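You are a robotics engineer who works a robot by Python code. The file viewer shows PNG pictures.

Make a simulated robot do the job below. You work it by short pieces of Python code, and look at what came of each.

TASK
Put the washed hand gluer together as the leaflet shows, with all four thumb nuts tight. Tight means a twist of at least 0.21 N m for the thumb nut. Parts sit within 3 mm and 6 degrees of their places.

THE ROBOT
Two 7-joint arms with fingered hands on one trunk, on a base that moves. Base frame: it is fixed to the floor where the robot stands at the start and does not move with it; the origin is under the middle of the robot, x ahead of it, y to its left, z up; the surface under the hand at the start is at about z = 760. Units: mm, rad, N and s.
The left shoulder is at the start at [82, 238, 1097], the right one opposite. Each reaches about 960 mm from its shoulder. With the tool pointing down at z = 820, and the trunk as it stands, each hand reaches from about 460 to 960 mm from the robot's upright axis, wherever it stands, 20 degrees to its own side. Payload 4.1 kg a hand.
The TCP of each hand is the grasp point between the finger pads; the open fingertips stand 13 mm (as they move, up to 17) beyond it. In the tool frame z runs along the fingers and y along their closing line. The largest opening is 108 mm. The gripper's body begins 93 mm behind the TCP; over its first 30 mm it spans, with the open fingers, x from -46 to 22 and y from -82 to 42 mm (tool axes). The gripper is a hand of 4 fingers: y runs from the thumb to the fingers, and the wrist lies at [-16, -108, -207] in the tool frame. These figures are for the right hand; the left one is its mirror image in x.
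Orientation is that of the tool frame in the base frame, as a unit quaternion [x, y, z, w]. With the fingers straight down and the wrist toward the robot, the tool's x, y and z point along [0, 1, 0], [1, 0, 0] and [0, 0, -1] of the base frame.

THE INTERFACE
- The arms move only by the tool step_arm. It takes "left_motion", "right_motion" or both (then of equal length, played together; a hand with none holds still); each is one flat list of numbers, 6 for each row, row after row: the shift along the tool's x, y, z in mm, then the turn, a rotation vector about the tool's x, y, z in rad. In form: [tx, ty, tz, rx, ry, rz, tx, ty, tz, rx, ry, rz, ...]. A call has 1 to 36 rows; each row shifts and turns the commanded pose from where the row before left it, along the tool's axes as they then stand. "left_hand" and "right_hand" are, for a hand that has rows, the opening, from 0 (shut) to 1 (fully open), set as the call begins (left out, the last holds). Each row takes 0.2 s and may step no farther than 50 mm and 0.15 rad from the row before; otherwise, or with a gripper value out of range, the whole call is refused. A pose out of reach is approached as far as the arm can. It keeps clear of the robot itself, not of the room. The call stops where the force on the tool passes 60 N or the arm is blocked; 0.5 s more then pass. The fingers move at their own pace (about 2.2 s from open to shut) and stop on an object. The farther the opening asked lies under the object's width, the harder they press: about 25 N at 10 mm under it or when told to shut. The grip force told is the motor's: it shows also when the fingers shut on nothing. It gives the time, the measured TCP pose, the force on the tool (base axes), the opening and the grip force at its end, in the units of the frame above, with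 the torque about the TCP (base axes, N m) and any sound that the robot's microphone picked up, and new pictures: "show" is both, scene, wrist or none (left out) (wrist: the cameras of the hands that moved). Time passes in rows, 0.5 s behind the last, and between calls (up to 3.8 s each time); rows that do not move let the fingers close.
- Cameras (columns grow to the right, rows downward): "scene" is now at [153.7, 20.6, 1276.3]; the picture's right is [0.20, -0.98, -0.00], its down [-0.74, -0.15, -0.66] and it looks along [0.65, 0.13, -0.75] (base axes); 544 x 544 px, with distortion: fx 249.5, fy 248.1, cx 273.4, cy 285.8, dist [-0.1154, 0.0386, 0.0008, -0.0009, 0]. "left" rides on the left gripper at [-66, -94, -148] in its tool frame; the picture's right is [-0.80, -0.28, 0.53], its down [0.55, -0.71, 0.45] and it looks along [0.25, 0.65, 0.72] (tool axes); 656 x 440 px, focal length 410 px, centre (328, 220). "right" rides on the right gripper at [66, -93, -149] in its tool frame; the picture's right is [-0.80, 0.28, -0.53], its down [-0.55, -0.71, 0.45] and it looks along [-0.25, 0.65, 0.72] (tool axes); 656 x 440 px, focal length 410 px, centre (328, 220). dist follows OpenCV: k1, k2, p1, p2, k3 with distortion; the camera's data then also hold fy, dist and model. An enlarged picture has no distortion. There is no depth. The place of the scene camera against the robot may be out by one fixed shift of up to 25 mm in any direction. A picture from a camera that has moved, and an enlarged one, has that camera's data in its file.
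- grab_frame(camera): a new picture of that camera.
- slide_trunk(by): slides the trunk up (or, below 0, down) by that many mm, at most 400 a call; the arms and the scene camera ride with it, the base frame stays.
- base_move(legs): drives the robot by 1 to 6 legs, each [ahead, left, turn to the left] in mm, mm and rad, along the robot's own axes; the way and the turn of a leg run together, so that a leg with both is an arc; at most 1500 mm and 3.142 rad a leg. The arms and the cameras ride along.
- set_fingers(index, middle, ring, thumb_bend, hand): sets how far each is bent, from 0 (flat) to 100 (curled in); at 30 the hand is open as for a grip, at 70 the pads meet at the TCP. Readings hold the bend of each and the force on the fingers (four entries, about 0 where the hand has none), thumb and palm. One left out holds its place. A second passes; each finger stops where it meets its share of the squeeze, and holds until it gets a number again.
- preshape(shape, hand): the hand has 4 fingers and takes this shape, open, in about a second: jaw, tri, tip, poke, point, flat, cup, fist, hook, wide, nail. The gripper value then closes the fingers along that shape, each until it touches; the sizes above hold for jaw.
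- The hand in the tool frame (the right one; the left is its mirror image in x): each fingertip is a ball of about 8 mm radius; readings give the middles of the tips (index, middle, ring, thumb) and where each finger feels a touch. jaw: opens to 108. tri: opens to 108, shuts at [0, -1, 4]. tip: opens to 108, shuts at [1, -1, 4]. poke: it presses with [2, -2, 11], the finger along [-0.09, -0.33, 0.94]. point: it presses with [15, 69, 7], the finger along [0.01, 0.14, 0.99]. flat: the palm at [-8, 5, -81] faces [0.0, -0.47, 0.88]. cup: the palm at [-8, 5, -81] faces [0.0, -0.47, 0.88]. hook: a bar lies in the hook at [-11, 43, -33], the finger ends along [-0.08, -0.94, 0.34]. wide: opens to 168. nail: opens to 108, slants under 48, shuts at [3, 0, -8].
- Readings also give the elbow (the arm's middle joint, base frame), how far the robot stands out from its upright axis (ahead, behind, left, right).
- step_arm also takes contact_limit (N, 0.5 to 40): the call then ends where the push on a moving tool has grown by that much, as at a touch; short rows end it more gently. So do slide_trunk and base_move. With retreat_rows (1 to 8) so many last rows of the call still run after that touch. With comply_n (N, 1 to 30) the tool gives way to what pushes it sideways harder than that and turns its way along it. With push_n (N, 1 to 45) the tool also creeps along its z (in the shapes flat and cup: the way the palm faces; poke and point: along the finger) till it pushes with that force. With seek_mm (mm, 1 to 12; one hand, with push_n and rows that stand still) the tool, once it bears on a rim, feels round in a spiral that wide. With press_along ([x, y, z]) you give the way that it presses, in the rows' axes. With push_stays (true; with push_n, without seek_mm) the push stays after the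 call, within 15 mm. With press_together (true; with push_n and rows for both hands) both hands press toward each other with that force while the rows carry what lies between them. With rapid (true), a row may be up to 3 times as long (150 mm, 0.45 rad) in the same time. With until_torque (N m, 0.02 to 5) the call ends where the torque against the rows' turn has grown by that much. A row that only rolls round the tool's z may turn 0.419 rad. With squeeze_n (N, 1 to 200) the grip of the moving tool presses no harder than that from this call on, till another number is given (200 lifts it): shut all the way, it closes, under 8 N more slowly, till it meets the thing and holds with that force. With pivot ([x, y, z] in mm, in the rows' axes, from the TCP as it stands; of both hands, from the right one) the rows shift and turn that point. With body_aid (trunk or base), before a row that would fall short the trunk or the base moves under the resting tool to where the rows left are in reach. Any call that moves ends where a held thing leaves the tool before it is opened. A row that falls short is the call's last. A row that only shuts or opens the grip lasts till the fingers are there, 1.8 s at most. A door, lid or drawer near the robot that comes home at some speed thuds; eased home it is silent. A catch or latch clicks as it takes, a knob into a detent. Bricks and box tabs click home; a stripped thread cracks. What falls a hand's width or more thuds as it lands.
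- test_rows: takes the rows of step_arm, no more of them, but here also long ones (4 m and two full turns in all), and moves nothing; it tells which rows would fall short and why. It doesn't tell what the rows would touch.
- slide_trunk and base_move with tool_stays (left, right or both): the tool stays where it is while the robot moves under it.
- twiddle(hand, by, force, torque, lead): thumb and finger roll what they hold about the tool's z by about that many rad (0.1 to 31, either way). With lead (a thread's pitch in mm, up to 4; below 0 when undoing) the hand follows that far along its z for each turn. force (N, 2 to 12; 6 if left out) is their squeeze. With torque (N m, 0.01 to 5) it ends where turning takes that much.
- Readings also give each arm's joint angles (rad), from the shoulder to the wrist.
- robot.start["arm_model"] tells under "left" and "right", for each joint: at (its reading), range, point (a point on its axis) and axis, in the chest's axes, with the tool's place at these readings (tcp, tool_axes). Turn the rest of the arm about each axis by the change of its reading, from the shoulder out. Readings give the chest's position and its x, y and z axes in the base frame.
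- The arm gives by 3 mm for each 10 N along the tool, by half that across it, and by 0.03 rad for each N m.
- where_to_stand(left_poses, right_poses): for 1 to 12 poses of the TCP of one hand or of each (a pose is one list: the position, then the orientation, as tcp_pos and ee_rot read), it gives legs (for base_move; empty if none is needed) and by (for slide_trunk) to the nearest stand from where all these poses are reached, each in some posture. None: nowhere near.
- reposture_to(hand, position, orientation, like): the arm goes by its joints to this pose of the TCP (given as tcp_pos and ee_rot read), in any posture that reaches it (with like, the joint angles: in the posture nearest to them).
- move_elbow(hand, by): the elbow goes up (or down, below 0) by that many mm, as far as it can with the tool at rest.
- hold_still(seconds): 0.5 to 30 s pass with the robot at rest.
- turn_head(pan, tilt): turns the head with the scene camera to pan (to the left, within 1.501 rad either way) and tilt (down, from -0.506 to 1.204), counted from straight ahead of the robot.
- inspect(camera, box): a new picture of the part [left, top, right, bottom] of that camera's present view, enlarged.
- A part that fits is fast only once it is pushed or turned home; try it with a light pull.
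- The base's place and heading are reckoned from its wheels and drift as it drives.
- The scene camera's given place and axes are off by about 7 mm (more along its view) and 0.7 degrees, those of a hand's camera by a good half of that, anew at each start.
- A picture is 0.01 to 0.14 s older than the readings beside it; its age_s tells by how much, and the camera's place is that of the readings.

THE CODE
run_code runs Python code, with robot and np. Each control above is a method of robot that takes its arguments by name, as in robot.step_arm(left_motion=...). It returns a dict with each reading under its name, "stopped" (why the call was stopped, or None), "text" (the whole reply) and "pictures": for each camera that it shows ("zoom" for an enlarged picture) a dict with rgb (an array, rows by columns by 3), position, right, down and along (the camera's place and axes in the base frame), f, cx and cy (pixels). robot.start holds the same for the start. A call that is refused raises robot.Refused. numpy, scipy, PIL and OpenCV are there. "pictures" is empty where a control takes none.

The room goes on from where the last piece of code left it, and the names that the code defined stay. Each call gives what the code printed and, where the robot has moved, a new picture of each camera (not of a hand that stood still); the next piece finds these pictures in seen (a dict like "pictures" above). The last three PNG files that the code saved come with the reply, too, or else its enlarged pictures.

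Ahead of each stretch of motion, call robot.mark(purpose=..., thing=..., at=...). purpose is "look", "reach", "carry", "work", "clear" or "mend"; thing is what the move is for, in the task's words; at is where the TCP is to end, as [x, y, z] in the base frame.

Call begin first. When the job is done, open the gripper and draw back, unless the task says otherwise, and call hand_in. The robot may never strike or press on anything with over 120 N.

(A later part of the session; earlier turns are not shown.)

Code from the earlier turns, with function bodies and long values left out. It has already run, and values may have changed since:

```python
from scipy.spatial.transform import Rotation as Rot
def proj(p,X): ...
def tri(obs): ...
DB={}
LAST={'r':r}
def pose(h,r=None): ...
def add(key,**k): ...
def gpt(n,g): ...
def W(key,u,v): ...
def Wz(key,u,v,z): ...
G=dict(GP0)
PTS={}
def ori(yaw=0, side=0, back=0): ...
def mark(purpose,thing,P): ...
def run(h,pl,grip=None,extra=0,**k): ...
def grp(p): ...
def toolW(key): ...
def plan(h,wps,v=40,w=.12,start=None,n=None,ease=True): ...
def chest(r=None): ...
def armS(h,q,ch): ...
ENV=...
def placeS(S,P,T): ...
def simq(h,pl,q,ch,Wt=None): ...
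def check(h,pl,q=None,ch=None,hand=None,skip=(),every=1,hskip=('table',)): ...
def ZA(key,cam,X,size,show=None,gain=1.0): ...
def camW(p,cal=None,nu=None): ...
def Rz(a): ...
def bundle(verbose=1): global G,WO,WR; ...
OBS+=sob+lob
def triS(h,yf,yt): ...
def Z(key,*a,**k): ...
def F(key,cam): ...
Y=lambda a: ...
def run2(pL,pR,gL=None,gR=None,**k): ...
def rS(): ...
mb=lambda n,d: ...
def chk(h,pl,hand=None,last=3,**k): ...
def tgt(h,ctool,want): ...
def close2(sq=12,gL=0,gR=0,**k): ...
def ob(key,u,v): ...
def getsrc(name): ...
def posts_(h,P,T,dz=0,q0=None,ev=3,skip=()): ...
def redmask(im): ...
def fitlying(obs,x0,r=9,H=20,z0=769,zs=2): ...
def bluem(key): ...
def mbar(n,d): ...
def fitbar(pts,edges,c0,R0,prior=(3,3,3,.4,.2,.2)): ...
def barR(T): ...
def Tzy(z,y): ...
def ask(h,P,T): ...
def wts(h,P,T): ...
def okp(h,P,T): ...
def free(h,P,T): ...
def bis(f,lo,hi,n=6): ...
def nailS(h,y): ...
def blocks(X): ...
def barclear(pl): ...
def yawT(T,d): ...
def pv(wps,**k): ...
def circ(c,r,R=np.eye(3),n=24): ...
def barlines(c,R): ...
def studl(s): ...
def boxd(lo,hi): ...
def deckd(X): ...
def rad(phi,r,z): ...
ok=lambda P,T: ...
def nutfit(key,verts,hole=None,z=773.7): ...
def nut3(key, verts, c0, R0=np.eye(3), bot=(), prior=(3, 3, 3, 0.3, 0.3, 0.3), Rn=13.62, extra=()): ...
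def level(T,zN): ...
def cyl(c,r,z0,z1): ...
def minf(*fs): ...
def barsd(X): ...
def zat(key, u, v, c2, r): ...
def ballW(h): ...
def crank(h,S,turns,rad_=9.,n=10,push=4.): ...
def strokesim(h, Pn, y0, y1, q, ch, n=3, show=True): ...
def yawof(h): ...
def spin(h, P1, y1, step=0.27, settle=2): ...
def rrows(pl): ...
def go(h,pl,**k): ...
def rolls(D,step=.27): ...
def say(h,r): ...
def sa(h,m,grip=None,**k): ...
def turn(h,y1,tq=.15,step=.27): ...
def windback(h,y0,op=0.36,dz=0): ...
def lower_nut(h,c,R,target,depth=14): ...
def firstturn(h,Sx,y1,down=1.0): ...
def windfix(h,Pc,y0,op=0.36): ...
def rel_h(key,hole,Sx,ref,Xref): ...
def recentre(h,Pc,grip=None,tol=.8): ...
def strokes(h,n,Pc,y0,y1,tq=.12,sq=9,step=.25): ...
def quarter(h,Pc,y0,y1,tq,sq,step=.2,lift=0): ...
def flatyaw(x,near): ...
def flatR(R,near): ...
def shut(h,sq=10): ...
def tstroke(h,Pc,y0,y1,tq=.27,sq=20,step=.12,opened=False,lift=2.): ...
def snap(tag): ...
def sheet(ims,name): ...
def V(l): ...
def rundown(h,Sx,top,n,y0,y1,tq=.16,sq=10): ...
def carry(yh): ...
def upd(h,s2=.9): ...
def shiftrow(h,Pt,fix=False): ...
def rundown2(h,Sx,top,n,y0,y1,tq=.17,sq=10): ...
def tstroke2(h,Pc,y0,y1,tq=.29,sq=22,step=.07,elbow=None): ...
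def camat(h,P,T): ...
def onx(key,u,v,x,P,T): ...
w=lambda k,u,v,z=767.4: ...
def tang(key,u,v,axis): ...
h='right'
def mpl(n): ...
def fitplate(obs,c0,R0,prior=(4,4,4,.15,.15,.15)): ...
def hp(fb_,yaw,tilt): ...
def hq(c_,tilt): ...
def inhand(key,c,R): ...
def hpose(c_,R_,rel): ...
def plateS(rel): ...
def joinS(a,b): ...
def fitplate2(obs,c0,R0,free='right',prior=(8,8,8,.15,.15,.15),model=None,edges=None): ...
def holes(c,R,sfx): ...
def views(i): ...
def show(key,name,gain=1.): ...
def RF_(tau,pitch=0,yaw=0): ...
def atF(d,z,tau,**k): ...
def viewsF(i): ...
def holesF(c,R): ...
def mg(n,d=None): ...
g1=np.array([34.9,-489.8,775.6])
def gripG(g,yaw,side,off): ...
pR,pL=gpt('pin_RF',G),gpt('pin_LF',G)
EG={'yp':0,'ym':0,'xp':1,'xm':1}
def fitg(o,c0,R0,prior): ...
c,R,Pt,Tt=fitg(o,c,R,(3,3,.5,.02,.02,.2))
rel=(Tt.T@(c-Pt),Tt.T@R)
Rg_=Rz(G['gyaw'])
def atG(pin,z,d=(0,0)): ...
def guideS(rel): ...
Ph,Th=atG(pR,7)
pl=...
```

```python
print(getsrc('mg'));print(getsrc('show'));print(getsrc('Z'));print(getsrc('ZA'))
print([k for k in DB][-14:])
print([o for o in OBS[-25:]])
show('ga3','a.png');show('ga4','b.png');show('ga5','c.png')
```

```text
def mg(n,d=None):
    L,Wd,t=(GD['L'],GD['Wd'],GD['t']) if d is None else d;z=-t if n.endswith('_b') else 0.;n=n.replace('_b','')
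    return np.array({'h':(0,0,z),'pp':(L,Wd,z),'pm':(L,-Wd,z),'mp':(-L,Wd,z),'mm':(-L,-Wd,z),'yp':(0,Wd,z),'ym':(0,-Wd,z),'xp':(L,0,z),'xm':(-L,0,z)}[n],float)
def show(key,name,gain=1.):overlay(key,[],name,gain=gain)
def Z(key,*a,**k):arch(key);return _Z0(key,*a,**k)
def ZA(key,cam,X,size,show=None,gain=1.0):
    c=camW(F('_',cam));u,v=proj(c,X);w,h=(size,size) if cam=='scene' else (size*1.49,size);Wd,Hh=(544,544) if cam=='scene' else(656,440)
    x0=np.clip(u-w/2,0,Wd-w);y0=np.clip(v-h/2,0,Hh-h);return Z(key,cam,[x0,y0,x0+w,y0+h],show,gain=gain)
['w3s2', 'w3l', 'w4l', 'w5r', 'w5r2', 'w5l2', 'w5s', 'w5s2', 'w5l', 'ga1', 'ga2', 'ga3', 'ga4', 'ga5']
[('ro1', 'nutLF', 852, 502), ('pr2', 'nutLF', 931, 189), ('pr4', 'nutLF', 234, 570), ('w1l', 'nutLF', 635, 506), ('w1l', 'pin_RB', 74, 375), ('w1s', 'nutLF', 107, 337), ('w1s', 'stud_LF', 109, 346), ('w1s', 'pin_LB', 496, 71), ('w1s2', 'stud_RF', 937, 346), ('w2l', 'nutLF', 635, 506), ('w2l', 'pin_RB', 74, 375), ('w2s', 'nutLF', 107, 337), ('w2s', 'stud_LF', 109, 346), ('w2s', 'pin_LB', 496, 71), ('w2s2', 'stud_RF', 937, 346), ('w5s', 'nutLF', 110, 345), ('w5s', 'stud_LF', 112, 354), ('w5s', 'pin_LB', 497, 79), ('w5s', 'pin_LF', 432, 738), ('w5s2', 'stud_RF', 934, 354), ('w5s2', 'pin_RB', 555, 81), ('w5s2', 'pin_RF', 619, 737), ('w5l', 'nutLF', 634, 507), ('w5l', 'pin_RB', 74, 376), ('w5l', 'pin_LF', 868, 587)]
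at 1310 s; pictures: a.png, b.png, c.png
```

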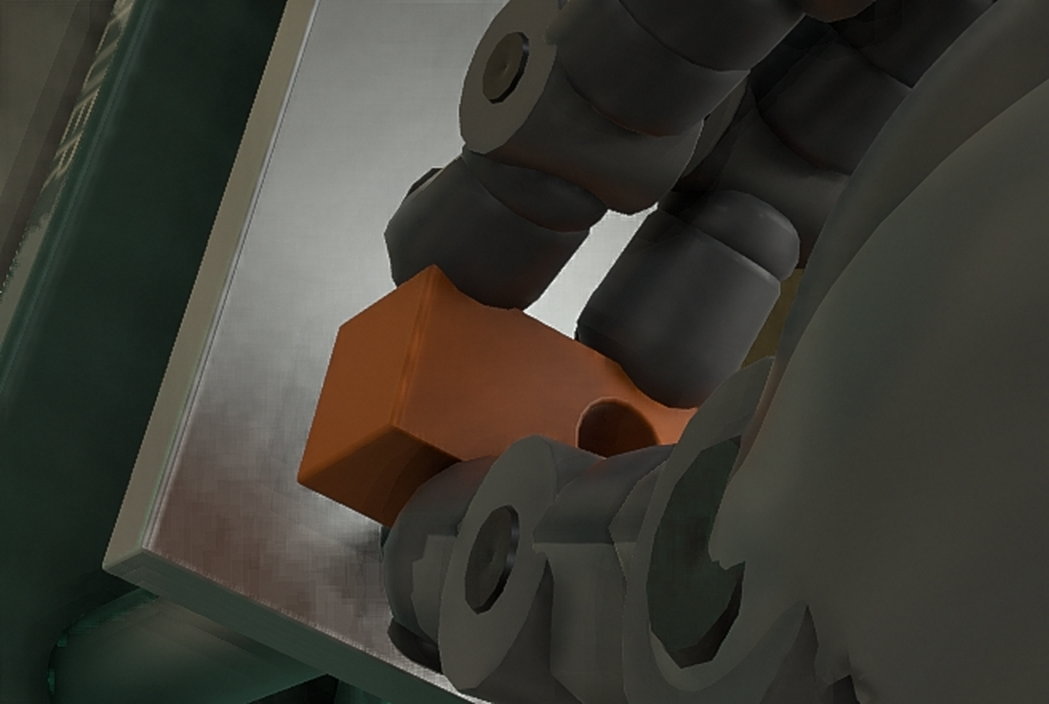

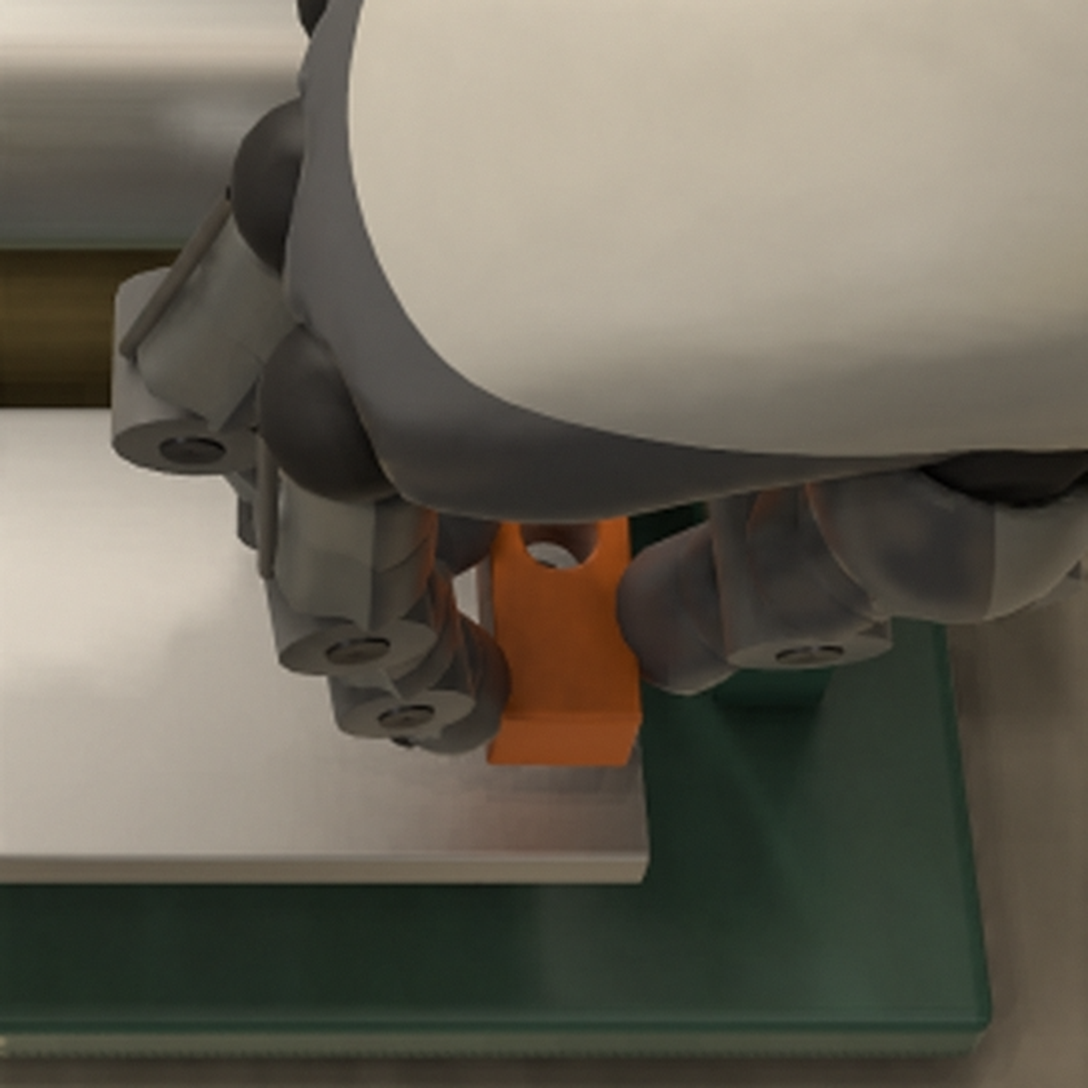

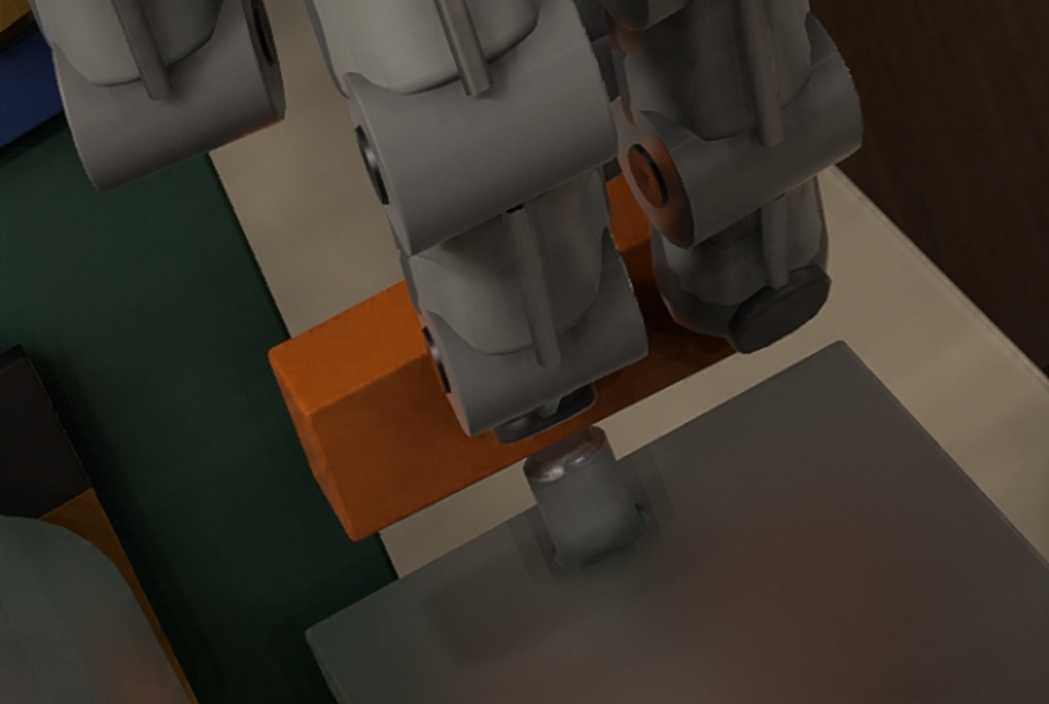

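```python
print(grp(DB['ga4']),grp(DB['w5s']),grp(DB['ga5']),grp(DB['w5l']))
ZA('ga6','scene',pL+[55,10,10],110,'a.png')
ZA('ga7','left',pL+[0,-60,0],230,'b.png',gain=1.4)
for k,n in(('ga6','pin_LF'),('ga6','pin_LB'),('ga6','nutLF'),('ga6','stud_LF'),('ga7','pin_LF'),('ga7','pin_RF'),('ga5','pin_RF'),('ga4','pin_RF')):
    X=gpt(n,G) if gpt(n,G) is not None else PTS[n]
    try: print(k,n,proj(camW(DB[k]),X))
    except Exception as e: print(e)
```

```text
('scene', np.float64(269.4), np.float64(-39.7), np.float64(1512.6)) ('scene', np.float64(269.7), np.float64(-38.0), np.float64(1513.9)) ('left', np.float64(410.9), np.float64(394.2), np.float64(1090.9)) ('left', np.float64(410.0), np.float64(394.9), np.float64(1090.9))
ga6 pin_LF [293.47 363.91]
ga6 pin_LB [310.94 198.47]
ga6 nutLF [212.35 264.99]
ga6 stud_LF [212.86 267.06]
ga7 pin_LF [574.98 310.15]
ga7 pin_RF [411.07  91.66]
ga5 pin_RF [352.67 275.97]
ga4 pin_RF [266.74 292.99]
at 1310 s; pictures: a.png, b.png
```

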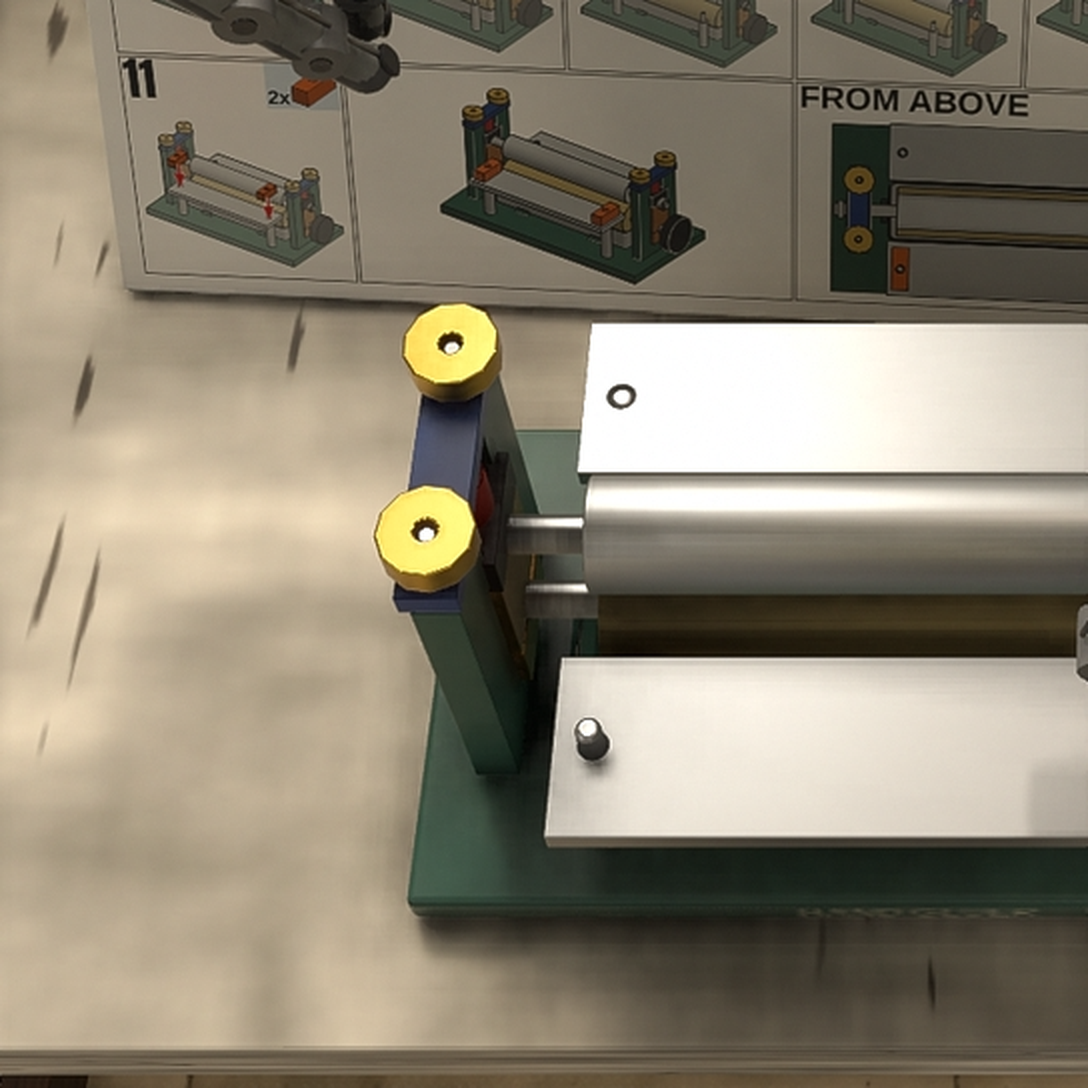

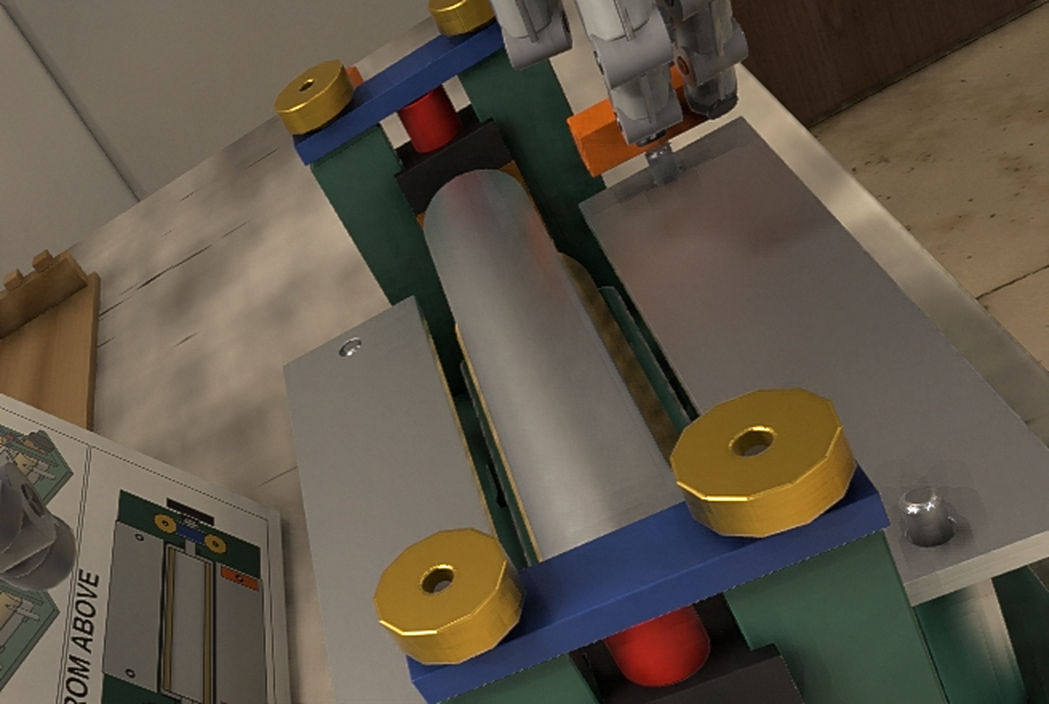

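```python
add('ga6',pin_LF=(587,727),pin_LB=(621,396),nutLF=(425,528),stud_LF=(426,534))
add('ga7',pin_LF=(920,497),pin_RB=(350,348),nutLF=(753,441))
add('ga5',pin_RF=(564,446))
bundle(0)
pR=gpt('pin_RF',G);pL=gpt('pin_LF',G);print(pR,pL)
o=[('ga3','mp',434,264),('ga3','mm',394,426),('ga3','mp_b',340,326),('ga3','mm_b',297,482),('ga3','h',619,437),('ga3','yp',600,354),('ga3','ym',462,461),('ga3','ym_b',390,526),
('ga4','h',561,532),('ga4','mm',642,714),('ga4','mp_b',486,764),('ga4','mm_b',629,766),('ga4','ym',628,520),
('ga5','pm',269,349),('ga5','pp',309,414),('ga5','pp_b',355,541),('ga5','yp_b',735,352)]
c,R,Pt,Tt=fitg(o,pR+[0,0,22],Rg_,(5,5,5,.1,.1,.1))
print('bottom hole - pin top',c+R@[0,0,-15.2]-pR,Pt,np.degrees(Rot.from_matrix(Rg_).as_rotvec()))
print('ray through hole in scene at pin top z',Wz('ga4',546,562,pR[2]))
```

```text
[-72.73 -87.79 852.17] [-70.86 104.15 852.17]
centre [-74.73 -88.41 872.26] rot(a,l,z) [-1.39 -2.85 -0.93] sd [0.1  0.14 0.18] [0.51 0.38 0.37] 
  nuis [-1.  -0.7 -0.3] [-0.01  0.13 -0.23] res [ 0.4  0.2  0.1  0.2  0.8 -0.2 -0.2 -0.1  0.3  0.5  0.5  0.4 -0.1  0.2  0.1  0.2  0.2]
bottom hole - pin top [-1.25 -1.    4.92] [-82.68 -85.96 874.34] [ 0.    0.   -0.56]
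ray through hole in scene at pin top z [-70.13 -89.59 852.17]
at 1310 s; pictures: none, as the robot has not moved
```

```python
rel=(Tt.T@(c-Pt),Tt.T@R);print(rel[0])
pl=plan('right',[(*atG(pR,2.2),3),(*atG(pR,-1),3),(*atG(pR,-12.6),3.5)],v=3.5,w=.03,start=(Pt,Tt),ease=False)
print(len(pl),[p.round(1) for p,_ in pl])
print(getsrc('triS'));print(getsrc('joinS'))
r=LAST['r'];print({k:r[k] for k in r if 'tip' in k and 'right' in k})
```

```text
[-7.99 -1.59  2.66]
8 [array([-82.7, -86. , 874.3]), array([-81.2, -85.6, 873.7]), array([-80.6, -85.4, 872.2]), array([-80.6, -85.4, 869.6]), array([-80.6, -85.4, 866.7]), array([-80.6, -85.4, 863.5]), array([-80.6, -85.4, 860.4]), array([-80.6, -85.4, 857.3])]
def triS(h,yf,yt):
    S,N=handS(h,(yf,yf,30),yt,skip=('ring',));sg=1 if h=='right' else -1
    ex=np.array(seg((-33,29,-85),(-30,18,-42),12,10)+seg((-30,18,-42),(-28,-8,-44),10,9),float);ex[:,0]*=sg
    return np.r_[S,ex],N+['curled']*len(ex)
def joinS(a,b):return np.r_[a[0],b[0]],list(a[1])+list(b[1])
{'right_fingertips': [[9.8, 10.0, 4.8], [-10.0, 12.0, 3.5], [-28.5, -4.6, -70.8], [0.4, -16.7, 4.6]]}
at 1310 s; pictures: none, as the robot has not moved
```

```python
chk('right',pl,hand=triS('right',11,-16.7))
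mark('carry','orange guide',pl[-1][0])
r=run('right',pl,contact_limit=3.5)
Z('gb1','right',[240,235,410,370],'a.png',gain=1.3)
ZA('gb2','scene',pR+[0,0,5],40,'b.png')
ZA('gb3','left',pR+[0,0,0],70,'c.png',gain=1.4)
```

```text
right 8 rows; min lim 0.25 min clear [(3, 'middle', 'posts', '7'), (5, 'middle', 'posts', '6')] q_end [ 0.65  0.94 -1.45  2.2   0.68 -0.63  0.05]
STOPPED: stopped in row 7 (right hand): the force on the tool changed by as much as was asked; the commanded pose now lies on the row's line, as far along as the tool got
right t 1312.1 P [-81.52 -84.5  860.1 ] F [-0.02 -0.54  0.7 ] M [0.02 0.04 0.02] w 7.0 grip 9.4 ff [5.4, 3.3, 0.1, 0.0, 9.3, 0.0]
   q [0.646, 0.937, -1.443, 2.208, 0.668, -0.637, 0.061] elbow [-199.69 -511.21 1160.7 ] chest z 1339.1
   right_touch [[9.8, 4.1, 5.1], [-9.9, 6.0, 3.6], None, [0.2, -10.8, 3.5]]
   heard snap
   err [-0.94  0.95  2.8 ] rot deg [-0.43  0.02 -0.02]
    ["right joints allow a turn about the tool's z of: [2.618, -4.363]", 'heard: snap', "stopped in row 7 (right hand): the force on the tool changed by as much as was asked; the commanded pose now lies on the row's line, as far along as the tool got"]
at 1312 s; pictures: scene, right, a.png, b.png, c.png
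```

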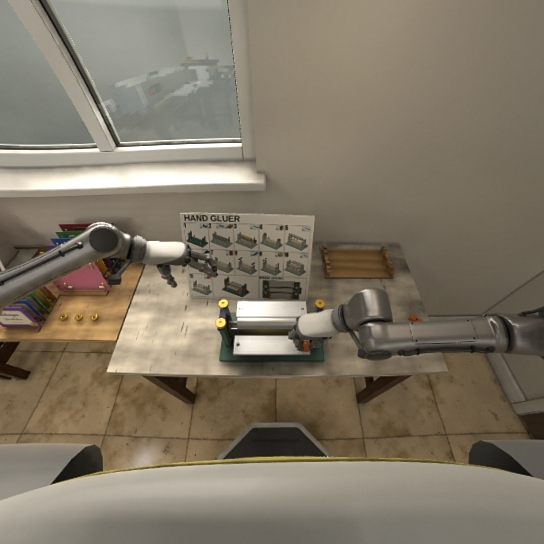

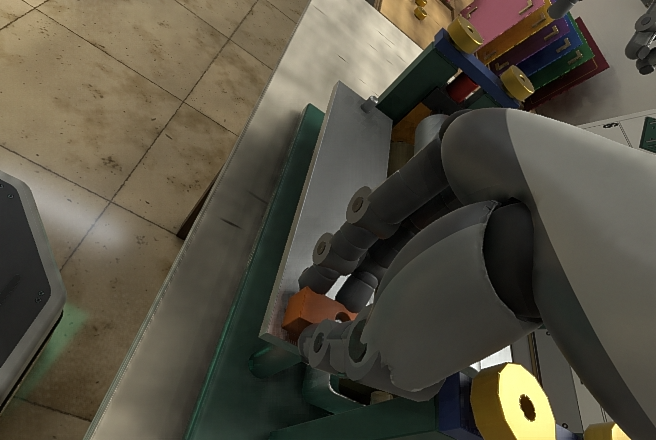

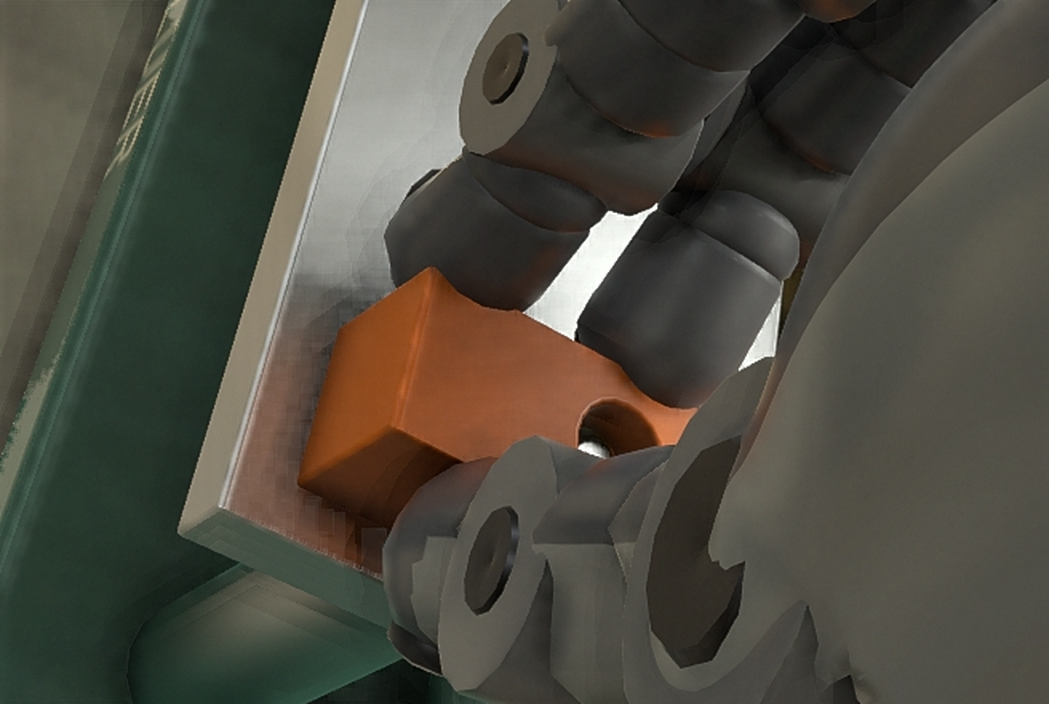

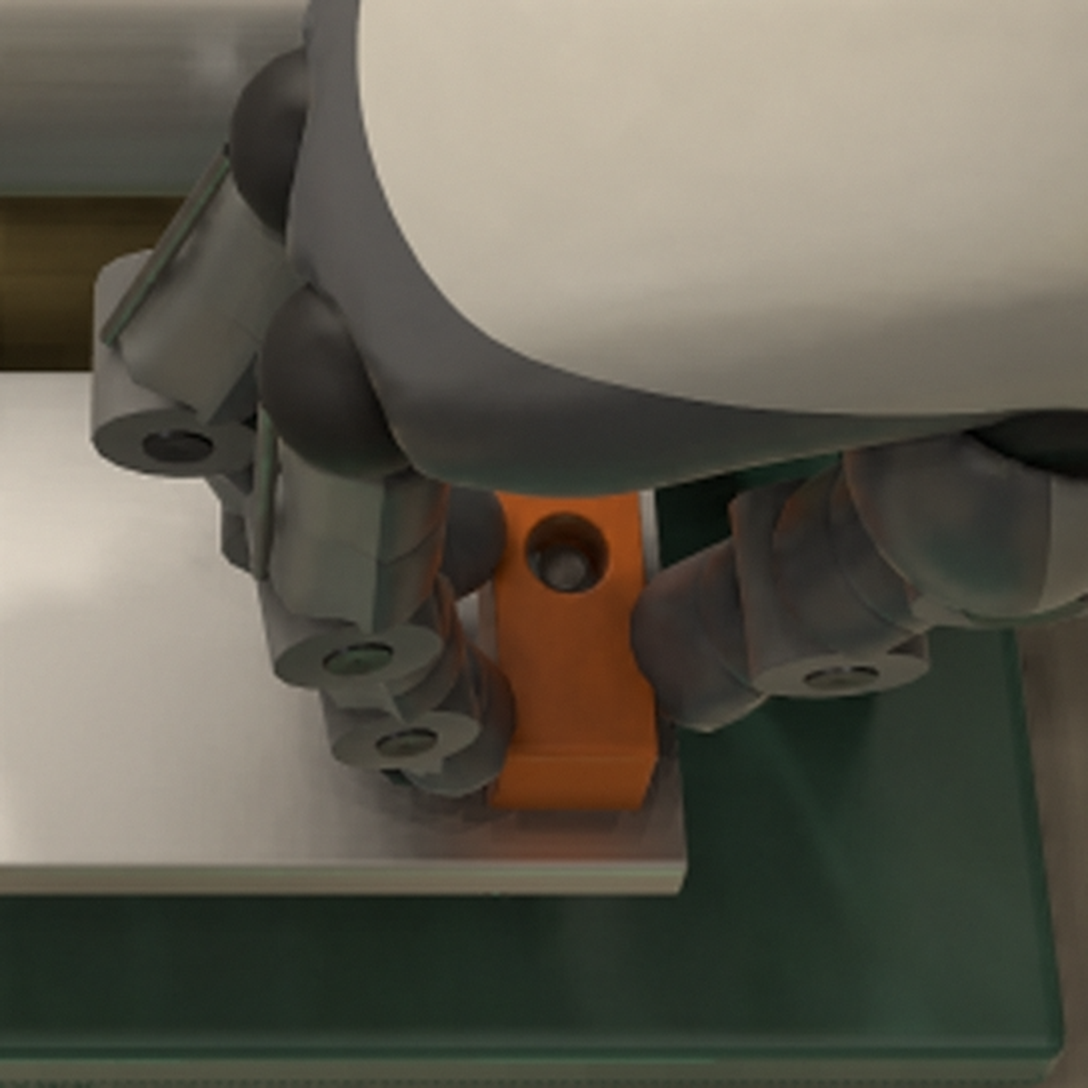

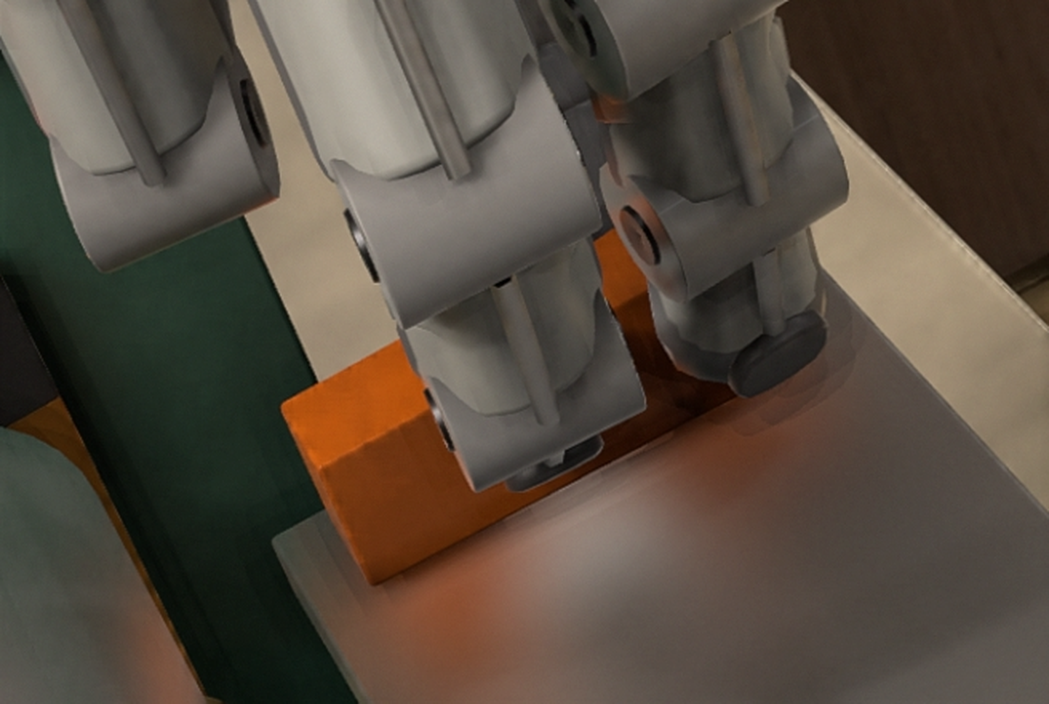

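```python
o=[('gb1','mp',432,267),('gb1','mm',394,427),('gb1','mp_b',340,327),('gb1','mm_b',297,483),('gb1','h',619,437),('gb1','yp',600,355),('gb1','ym',462,461),('gb1','ym_b',390,526),
('gb2','h',566,552),('gb2','mm',658,756),('gb2','mp_b',488,808),('gb2','mm_b',645,809),('gb2','ym',640,500),
('gb3','pm',281,404),('gb3','pp',322,468),('gb3','pp_b',371,587),('gb3','yp_b',735,398)]
c,R,Pt,Tt=fitg(o,pR+[0,0,4],Rg_,(5,5,5,.1,.1,.1))
print('bottom hole - pin top',c+R@[0,0,-15.2]-pR,'bottom z',(c+R@[0,0,-15.2])[2])
print(Wz('gb2',686,862,840.5),Wz('gb3',272,540,840.5),tri([W('gb1',221,506),W('gb2',686,862)]))
```

```text
centre [-72.79 -88.3  855.8 ] rot(a,l,z) [-0.4  -0.81 -0.88] sd [0.1  0.14 0.18] [0.52 0.38 0.35] 
  nuis [-0.5 -0.3 -0.6] [-0.06 -0.02 -0.24] res [ 0.4  0.3  0.1  0.3  0.7 -0.2 -0.1 -0.1  0.2  0.2  0.6  0.5 -0.2  0.3  0.2  0.3  0. ]
bottom hole - pin top [  0.15  -0.62 -11.57] bottom z 840.6031216160287
[-100.7   -99.99  840.5 ] [-44.83 -99.71 840.5 ] (array([-100.82,  -99.95,  840.74]), [0.029823479231057, 0.029823479231072033])
at 1312 s; pictures: none, as the robot has not moved
```

```python
print(getsrc('check'));print(getsrc('handS'));print(getsrc('clear'))
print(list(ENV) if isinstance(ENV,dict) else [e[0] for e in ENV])
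print(pose('left'),camW(DB['gb3'])['position'])
```

```text
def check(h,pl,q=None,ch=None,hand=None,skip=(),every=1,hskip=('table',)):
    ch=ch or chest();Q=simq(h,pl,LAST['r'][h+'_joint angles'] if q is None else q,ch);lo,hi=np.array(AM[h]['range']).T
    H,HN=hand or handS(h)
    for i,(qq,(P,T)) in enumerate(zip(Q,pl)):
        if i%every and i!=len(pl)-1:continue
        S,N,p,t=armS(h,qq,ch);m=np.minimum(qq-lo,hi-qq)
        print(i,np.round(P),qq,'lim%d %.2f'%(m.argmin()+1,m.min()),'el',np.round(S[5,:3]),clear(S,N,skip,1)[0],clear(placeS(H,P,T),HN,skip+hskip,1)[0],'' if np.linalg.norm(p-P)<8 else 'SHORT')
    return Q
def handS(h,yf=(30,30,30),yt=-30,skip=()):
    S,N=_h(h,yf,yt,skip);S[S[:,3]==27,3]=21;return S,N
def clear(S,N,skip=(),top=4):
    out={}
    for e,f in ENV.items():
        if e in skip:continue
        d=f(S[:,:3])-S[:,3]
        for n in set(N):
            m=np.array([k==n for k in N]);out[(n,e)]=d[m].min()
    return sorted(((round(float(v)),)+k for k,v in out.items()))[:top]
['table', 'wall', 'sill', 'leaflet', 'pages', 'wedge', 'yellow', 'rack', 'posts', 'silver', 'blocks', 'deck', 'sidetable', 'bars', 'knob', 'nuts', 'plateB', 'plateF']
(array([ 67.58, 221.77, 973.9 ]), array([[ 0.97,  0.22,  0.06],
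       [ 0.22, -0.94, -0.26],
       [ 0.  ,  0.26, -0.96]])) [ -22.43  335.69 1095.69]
at 1312 s; pictures: none, as the robot has not moved
```

```python
PtR,TtR=Pt,Tt
PgB,TgB=gripG(g1,140.8,-5,-8);PgB=PgB+[0,0,.7];print(PgB)
way=[(PtR+[-1,0,6],TtR,8),(PtR+[-12,-1,27],TtR,16),((-112,-190,893),ori(92,3,0),40),((-90,-320,900),ori(108,0,0)),(PgB+[-8,15,75],ori(136,-4,0)),(PgB+[0,0,24],TgB,20)]
plA=plan('right',way,v=42,w=.12,start=(PtR,TtR))
Q=check('right',plA,hand=triS('right',24,-26),every=2)
print(len(plA))
```

```text
[  39.39 -482.71  775.49]
0 [-81. -87. 859.] [ 0.65  0.94 -1.44  2.21  0.67 -0.64  0.06] lim4 0.31 el [-200. -513. 1157.] (116, 'wrist', 'nuts') (7, 'curled', 'nuts') 
2 [-84. -87. 871.] [ 0.65  0.95 -1.43  2.24  0.67 -0.65  0.08] lim4 0.27 el [-200. -516. 1162.] (127, 'wrist', 'nuts') (8, 'curled', 'nuts') 
4 [-101. -102.  889.] [ 0.67  1.02 -1.45  2.32  0.69 -0.67  0.06] lim4 0.19 el [-204. -531. 1182.] (153, 'wrist', 'nuts') (15, 'curled', 'nuts') 
6 [-111. -172.  892.] [ 0.74  1.2  -1.55  2.36  0.84 -0.55 -0.16] lim4 0.15 el [-222. -568. 1244.] (190, 'wrist', 'nuts') (27, 'curled', 'nuts') 
8 [-106. -250.  897.] [ 1.02  1.35 -1.78  2.31  1.45 -0.42 -0.78] lim4 0.20 el [-213. -579. 1330.] (241, 'wrist', 'nuts') (68, 'middle', 'knob') 
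10 [ -87. -328.  900.] [ 1.07  1.4  -1.7   2.1   2.05 -0.68 -1.47] lim4 0.41 el [-220. -583. 1351.] (283, 'wrist', 'nuts') (116, 'middle', 'knob') 
12 [ -41. -392.  890.] [ 1.05  1.33 -1.62  1.78  2.21 -0.99 -1.82] lim5 0.66 el [-200. -572. 1334.] (292, 'wrist', 'table') (165, 'middle', 'knob') 
14 [  13. -446.  868.] [ 1.04  1.16 -1.58  1.4   2.23 -1.26 -2.1 ] lim5 0.64 el [-159. -540. 1298.] (259, 'wrist', 'rack') (200, 'thumb', 'rack') 
16 [  35. -474.  838.] [ 1.02  1.02 -1.58  1.12  2.18 -1.4  -2.3 ] lim6 0.60 el [-132. -507. 1261.] (223, 'wrist', 'rack') (172, 'thumb', 'rack') 
18 [  39. -482.  806.] [ 0.98  0.92 -1.57  0.95  2.15 -1.44 -2.4 ] lim6 0.57 el [-120. -483. 1231.] (193, 'wrist', 'rack') (162, 'palm', 'rack') 
19 [  39. -483.  799.] [ 0.97  0.89 -1.57  0.91  2.14 -1.44 -2.42] lim6 0.56 el [-118. -477. 1224.] (186, 'wrist', 'rack') (156, 'palm', 'rack') 
20
at 1312 s; pictures: none, as the robot has not moved
```

```python
print(getsrc('armS'))
Rg1=Rz(np.radians(50.8))
relB=(TgB.T@(g1-PgB),TgB.T@Rz(np.radians(50.8+180)))
# guide orientation on pin so that hand yaw ~269
for nm,Rr in(('a',Rz(np.radians(50.8))),('b',Rz(np.radians(230.8)))):
    rl=(TgB.T@(g1-PgB),TgB.T@Rr);P_,T_=hpose(pL+[0,0,-11.7+15.2],Rg_,rl);print(nm,P_,T_[:,1])
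```

```text
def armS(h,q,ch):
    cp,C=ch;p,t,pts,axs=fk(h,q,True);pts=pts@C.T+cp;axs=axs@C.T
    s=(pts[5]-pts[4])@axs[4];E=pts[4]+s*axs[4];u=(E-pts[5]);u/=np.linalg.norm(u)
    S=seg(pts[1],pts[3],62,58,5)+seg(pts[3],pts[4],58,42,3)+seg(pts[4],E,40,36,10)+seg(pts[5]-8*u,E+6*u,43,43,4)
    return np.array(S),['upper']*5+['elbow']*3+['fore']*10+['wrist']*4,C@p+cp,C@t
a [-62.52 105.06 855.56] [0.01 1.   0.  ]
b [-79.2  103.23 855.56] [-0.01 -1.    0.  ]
at 1312 s; pictures: none, as the robot has not moved
```

```python
relB=(TgB.T@(g1-PgB),Rz(np.radians(-6))@TgB.T@Rz(np.radians(230.8)))
for sgn in(1,-1):
    rb=(relB[0],Rz(np.radians(6*sgn))@TgB.T@Rz(np.radians(230.8)))
    PpB,TpB=hpose(pL+[0,0,-11.7+15.2],Rg_,rb);print(sgn,PpB,np.degrees(np.arctan2(TpB[1,1],TpB[0,1])))
rb=(relB[0],Rz(np.radians(-6))@TgB.T@Rz(np.radians(230.8)));PpB,TpB=hpose(pL+[0,0,-11.7+15.2],Rg_,rb)
if abs(np.degrees(np.arctan2(TpB[1,1],TpB[0,1]))+96)>3:
    rb=(relB[0],Rz(np.radians(6))@TgB.T@Rz(np.radians(230.8)));PpB,TpB=hpose(pL+[0,0,-11.7+15.2],Rg_,rb)
wayB=[(PgB+[0,0,25],TgB,14),((-40,-350,900),ori(175,-3,0)),((-110,-150,960),ori(220,-3,0)),((-115,50,945),ori(255,-5,0)),(PpB+[-15,-2,55],TpB,22),(PpB+[0,0,17],TpB,10),(PpB,TpB,5)]
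plB=plan('right',wayB,v=42,w=.13,start=(PgB,TgB))
qg=simq('right',plA+[(PgB,TgB)],LAST['r']['right_joint angles'],chest())[-1]
HB=joinS(triS('right',11,-16.7),guideS(rb))
QB=check('right',plB,q=qg,hand=HB,every=3,hskip=('table','plateF'))
def camS(h,P,T):
    c=np.array([66 if h=='right' else -66,-93,-149.]);return np.r_[P+T@c,28]
def occl(p,X,S):
    d=X-p;L=np.linalg.norm(d);d/=L;t=np.clip((S[:,:3]-p)@d,0,L);return (np.linalg.norm(p+t[:,None]*d-S[:,:3],axis=1)-S[:,3]).min()
Ph,Th=PpB+[0,0,17],TpB
SR=np.r_[armS('right',QB[-4],chest())[0],placeS(triS('right',11,-16.7)[0],Ph,Th),[camS('right',Ph,Th)]]
ps=camW(F('_','scene'))['position']
for d in([0,0,0],[-22,0,20],[22,0,20],[-22,0,5]):print('scene occl',d,round(occl(ps,pL+d,SR),1))
print(armS('right',QB[-1],chest())[0][[0,4,8,17,20]])
```

```text
1 [-79.06 102.36 855.57] -84.58307454355803
-1 [-79.25 104.1  855.55] -96.5377421452307
0 [  39. -483.  775.] [ 0.94  0.82 -1.56  0.78  2.13 -1.46 -2.48] lim7 0.52 el [-113. -457. 1201.] (164, 'wrist', 'rack') (140, 'palm', 'rack') 
3 [  39. -482.  810.] [ 0.99  0.92 -1.58  0.97  2.13 -1.45 -2.42] lim6 0.56 el [-119. -483. 1234.] (194, 'wrist', 'rack') (164, 'palm', 'rack') 
6 [  -8. -408.  874.] [ 1.13  1.1  -1.67  1.61  2.   -1.38 -2.27] lim6 0.63 el [-134. -520. 1304.] (246, 'wrist', 'nuts') (179, 'curled', 'knob') 
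9 [ -58. -311.  917.] [ 1.24  1.07 -1.71  2.01  1.86 -1.4  -2.13] lim4 0.50 el [-113. -502. 1328.] (202, 'wrist', 'nuts') (119, 'guide', 'knob') 
12 [ -98. -215.  952.] [ 1.33  0.87 -1.71  2.23  1.8  -1.49 -2.03] lim4 0.29 el [ -63. -436. 1329.] (193, 'wrist', 'nuts') (70, 'thumb', 'nuts') 
15 [-112. -103.  959.] [ 1.41  0.52 -1.7   2.19  1.79 -1.6  -2.05] lim4 0.32 el [ -16. -309. 1312.] (225, 'wrist', 'nuts') (39, 'guide', 'nuts') 
18 [-115.   20.  949.] [ 1.47  0.15 -1.69  1.96  1.75 -1.72 -2.22] lim6 0.29 el [ -19. -167. 1294.] (194, 'wrist', 'nuts') (89, 'guide', 'silver') 
21 [-105.   88.  929.] [ 1.48 -0.03 -1.71  1.75  1.67 -1.76 -2.41] lim6 0.25 el [ -40. -101. 1279.] (185, 'wrist', 'nuts') (47, 'guide', 'nuts') 
24 [-87. 103. 897.] [ 1.45 -0.09 -1.77  1.62  1.6  -1.73 -2.54] lim6 0.27 el [ -51.  -85. 1261.] (157, 'wrist', 'nuts') (21, 'thumb', 'nuts') 
27 [-79. 104. 871.] [ 1.41 -0.12 -1.81  1.55  1.57 -1.71 -2.58] lim2 0.28 el [ -58.  -82. 1246.] (132, 'wrist', 'nuts') (4, 'guide', 'posts') 
30 [-79. 104. 857.] [ 1.39 -0.13 -1.83  1.52  1.55 -1.69 -2.59] lim2 0.27 el [ -62.  -79. 1237.] (120, 'wrist', 'nuts') (-9, 'guide', 'posts') 
31 [-79. 104. 856.] [ 1.39 -0.13 -1.84  1.51  1.55 -1.69 -2.59] lim2 0.27 el [ -63.  -79. 1236.] (118, 'wrist', 'nuts') (-11, 'guide', 'posts') 
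scene occl [0, 0, 0] -14.9
scene occl [-22, 0, 20] -11.7
scene occl [22, 0, 20] -10.2
scene occl [-22, 0, 5] -9.3
[[-390.92 -238.36 1356.49   62.  ]
 [ -62.76  -79.12 1235.68   58.  ]
 [ -75.06   15.25 1180.07   40.  ]
 [-162.58  195.51 1078.94   36.  ]
 [-143.83  201.93 1074.17   43.  ]]
at 1312 s; pictures: none, as the robot has not moved
```

```python
PL0,TL0=pose('left');cL=np.array([-66,-94,-148.]);aL=np.array([.25,.65,.72]);rL=np.array([-.8,-.28,.53]);dL=np.array([.55,-.71,.45])
HL=triS('left',61,-61)
Sall=np.concatenate([np.r_[armS('right',q,chest())[0],placeS(triS('right',11,-16.7)[0],P,T),[camS('right',P,T)]] for q,(P,T) in list(zip(QB,plB))[14::2]])
tg={'pin':pL-[0,0,5],'mp':pL+[-21.8,7.8,21],'mm':pL+[-21.8,-7.8,21],'mpb':pL+[-21.8,7.8,6],'pp':pL+[21.8,7.8,21],'ppb':pL+[21.8,7.8,6]}
def envocc(p,X):
    s=np.linspace(0,.9,80)[:,None];pts=p+(X-p)*s
    return min(ENV[e](pts).min() for e in('posts','bars','nuts'))
res=[]
for a in(-160,-120,-80,-40,0,40):
  for l in(290,330):
    for z in(900,940,975):
      for yaw in(-76,-60):
        P=np.array([a,l,z],float);T=ori(yaw,0,15);pc=P+T@cL
        S=np.r_[placeS(HL[0],P,T),[camS('left',P,T)]]
        dmin=(np.linalg.norm(S[:,None,:3]-Sall[None,:,:3],axis=2)-S[:,None,3]-Sall[None,:,3]).min()
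        v=T.T@(pL-pc);u_,v_=410*(v@rL)/(v@aL),410*(v@dL)/(v@aL)
        SS=np.r_[SR,placeS(HL[0],P,T)]
        vis=[k for k,X in tg.items() if occl(pc,X,SS)>0 and envocc(pc,X)>0]
        if abs(u_)<290 and abs(v_)<185:res.append((len(vis),round(dmin),a,l,z,yaw,round(u_),round(v_),vis))
for x in sorted(res,reverse=True)[:22]:print(x)
```

```text
(0, 85, 40, 330, 900, -76, 166, -168, [])
(0, 81, 40, 330, 940, -60, 279, -146, [])
(0, 81, -160, 330, 900, -60, 25, -94, [])
(0, 81, -160, 330, 900, -76, -30, -53, [])
(0, 78, 40, 330, 975, -60, 290, -109, [])
(0, 76, 0, 330, 900, -60, 201, -168, [])
(0, 73, -40, 330, 900, -60, 147, -145, [])
(0, 73, -40, 330, 900, -76, 76, -115, [])
(0, 72, 40, 330, 940, -76, 183, -128, [])
(0, 72, 0, 330, 900, -76, 118, -140, [])
(0, 72, -120, 330, 900, -76, 2, -72, [])
(0, 71, -120, 330, 900, -60, 60, -109, [])
(0, 69, -80, 330, 900, -76, 37, -93, [])
(0, 68, -80, 330, 900, -60, 100, -126, [])
(0, 65, 40, 330, 975, -76, 197, -97, [])
(0, 63, 40, 290, 900, -60, 272, -162, [])
(0, 63, 0, 330, 940, -60, 218, -125, [])
(0, 58, -40, 330, 940, -60, 166, -107, [])
(0, 57, 40, 290, 900, -76, 178, -146, [])
(0, 57, 0, 330, 975, -60, 231, -91, [])
(0, 57, 0, 330, 940, -76, 138, -104, [])
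(0, 55, -40, 330, 940, -76, 97, -82, [])
at 1312 s; pictures: none, as the robot has not moved
```

```python
HRn=triS('right',11,-16.7)
def occ2(p,X,S,N):
    d=X-p;L=np.linalg.norm(d);d/=L;t=np.clip((S[:,:3]-p)@d,0,L);e=np.linalg.norm(p+t[:,None]*d-S[:,:3],axis=1)-S[:,3];i=e.argmin();return round(e[i]),N[i]
aS=armS('right',QB[-4],chest());NR=aS[1]+list(HRn[1])+['cam']
for (a,l,z,yaw) in[(-160,330,900,-60),(-120,330,900,-76),(-40,330,900,-76),(40,330,940,-76),(66,221,973,-76)]:
    P=np.array([a,l,z],float);T=ori(yaw,0,15);pc=P+T@cL;print(a,l,z,yaw,pc.round())
    for k,X in tg.items():print('   ',k,occ2(pc,X,SR,NR),occ2(pc,X,placeS(HL[0],P,T),HL[1]),round(envocc(pc,X)),end=';')
    print()
```

```text
-160 330 900 -60 [-282.  409. 1019.]
    pin (4, 'thumb') (-8, 'cam') 37;    mp (9, 'thumb') (-8, 'cam') 57;    mm (-3, 'middle') (-8, 'cam') 57;    mpb (11, 'thumb') (-8, 'cam') 57;    pp (2, 'thumb') (-8, 'cam') 18;    ppb (8, 'thumb') (-8, 'cam') 18;
-120 330 900 -76 [-215.  439. 1019.]
    pin (3, 'thumb') (-8, 'cam') 31;    mp (8, 'thumb') (-8, 'cam') 50;    mm (-3, 'middle') (-8, 'cam') 50;    mpb (10, 'thumb') (-8, 'cam') 50;    pp (9, 'thumb') (-8, 'cam') 11;    ppb (13, 'thumb') (-8, 'cam') 11;
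-40 330 900 -76 [-135.  439. 1019.]
    pin (4, 'thumb') (-8, 'cam') 23;    mp (6, 'thumb') (-8, 'cam') 42;    mm (-3, 'middle') (-8, 'cam') 43;    mpb (8, 'thumb') (-8, 'cam') 42;    pp (14, 'thumb') (-8, 'cam') 3;    ppb (18, 'thumb') (-8, 'cam') 3;
40 330 940 -76 [ -55.  439. 1059.]
    pin (5, 'thumb') (-8, 'cam') 14;    mp (1, 'thumb') (-8, 'cam') 32;    mm (-3, 'middle') (-8, 'cam') 31;    mpb (5, 'thumb') (-8, 'cam') 34;    pp (20, 'thumb') (-8, 'cam') -4;    ppb (22, 'thumb') (-8, 'cam') -5;
66 221 973 -76 [ -29.  330. 1092.]
    pin (4, 'thumb') (-8, 'cam') 7;    mp (-5, 'thumb') (-8, 'cam') 26;    mm (-10, 'thumb') (-8, 'cam') 23;    mpb (-1, 'thumb') (-8, 'cam') 25;    pp (21, 'thumb') (-8, 'cam') -5;    ppb (23, 'thumb') (-8, 'cam') -5;
at 1312 s; pictures: none, as the robot has not moved
```

```python
plR=plan('right',[(PtR+[-1,0,6],TtR,6),(PtR+[-12,-1,27],TtR,12)],v=12,w=.1,start=(PtR,TtR))
plR=[plR[0]]*3+plR
plL=plan('left',[((45,275,970),ori(-76,0,15)),((-70,335,905),ori(-76,0,15))],v=32,w=.1,n=len(plR)-1)
print(len(plR),len(plL),max(np.linalg.norm(plL[i+1][0]-plL[i][0]) for i in range(len(plL)-1)))
chk('left',plL,hand=HL);chk('right',plR,hand=triS('right',24,-26))
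mark('clear','orange guide',plR[-1][0])
r=run2(plL,plR,None,.3)
ZA('gc1','scene',pR+[0,0,5],50,'a.png')
ZA('gc2','scene',g1,60,'b.png')
ZA('gc3','left',pR+[0,90,0],200,'c.png',gain=1.4)
```

```text
9 9 32.48643933180245
left 9 rows; min lim 0.47 min clear [(70, 'index', 'nuts', '0'), (71, 'index', 'nuts', '1')] q_end [ 0.04  1.36 -0.54  2.04  2.06 -0.7  -1.27]
right 9 rows; min lim 0.22 min clear [(7, 'curled', 'nuts', '0'), (7, 'curled', 'nuts', '1')] q_end [ 0.65  0.97 -1.43  2.3   0.66 -0.68  0.11]
left t 1314.3 P [-71.34 336.15 904.4 ] F [ 0.69 -0.42 -0.1 ] M [-0.01 -0.03  0.01] w 104.4 grip 0.0 ff [0.1, 0.0, 0.0, 0.0, 0.1, 0.0]
   q [0.031, 1.353, -0.525, 2.037, 2.049, -0.707, -1.271] elbow [-377.12  603.12 1242.1 ] chest z 1340.0
   err [-1.34  1.15 -0.6 ] rot deg [0.05 0.21 0.05]
right t 1314.3 P [-94.07 -87.5  885.  ] F [ 0.04 -1.12  0.3 ] M [-0.02  0.02  0.01] w 31.5 grip 0.0 ff [0.0, 0.0, 0.0, 0.0, 0.0, 0.0]
   q [0.644, 0.976, -1.429, 2.292, 0.654, -0.679, 0.096] elbow [-205.91 -520.36 1168.4 ] chest z 1340.0
   err [-0.91  0.08 -1.35] rot deg [-0.19 -0.11  0.29]
at 1314 s; pictures: scene, right, left, a.png, b.png, c.png
```

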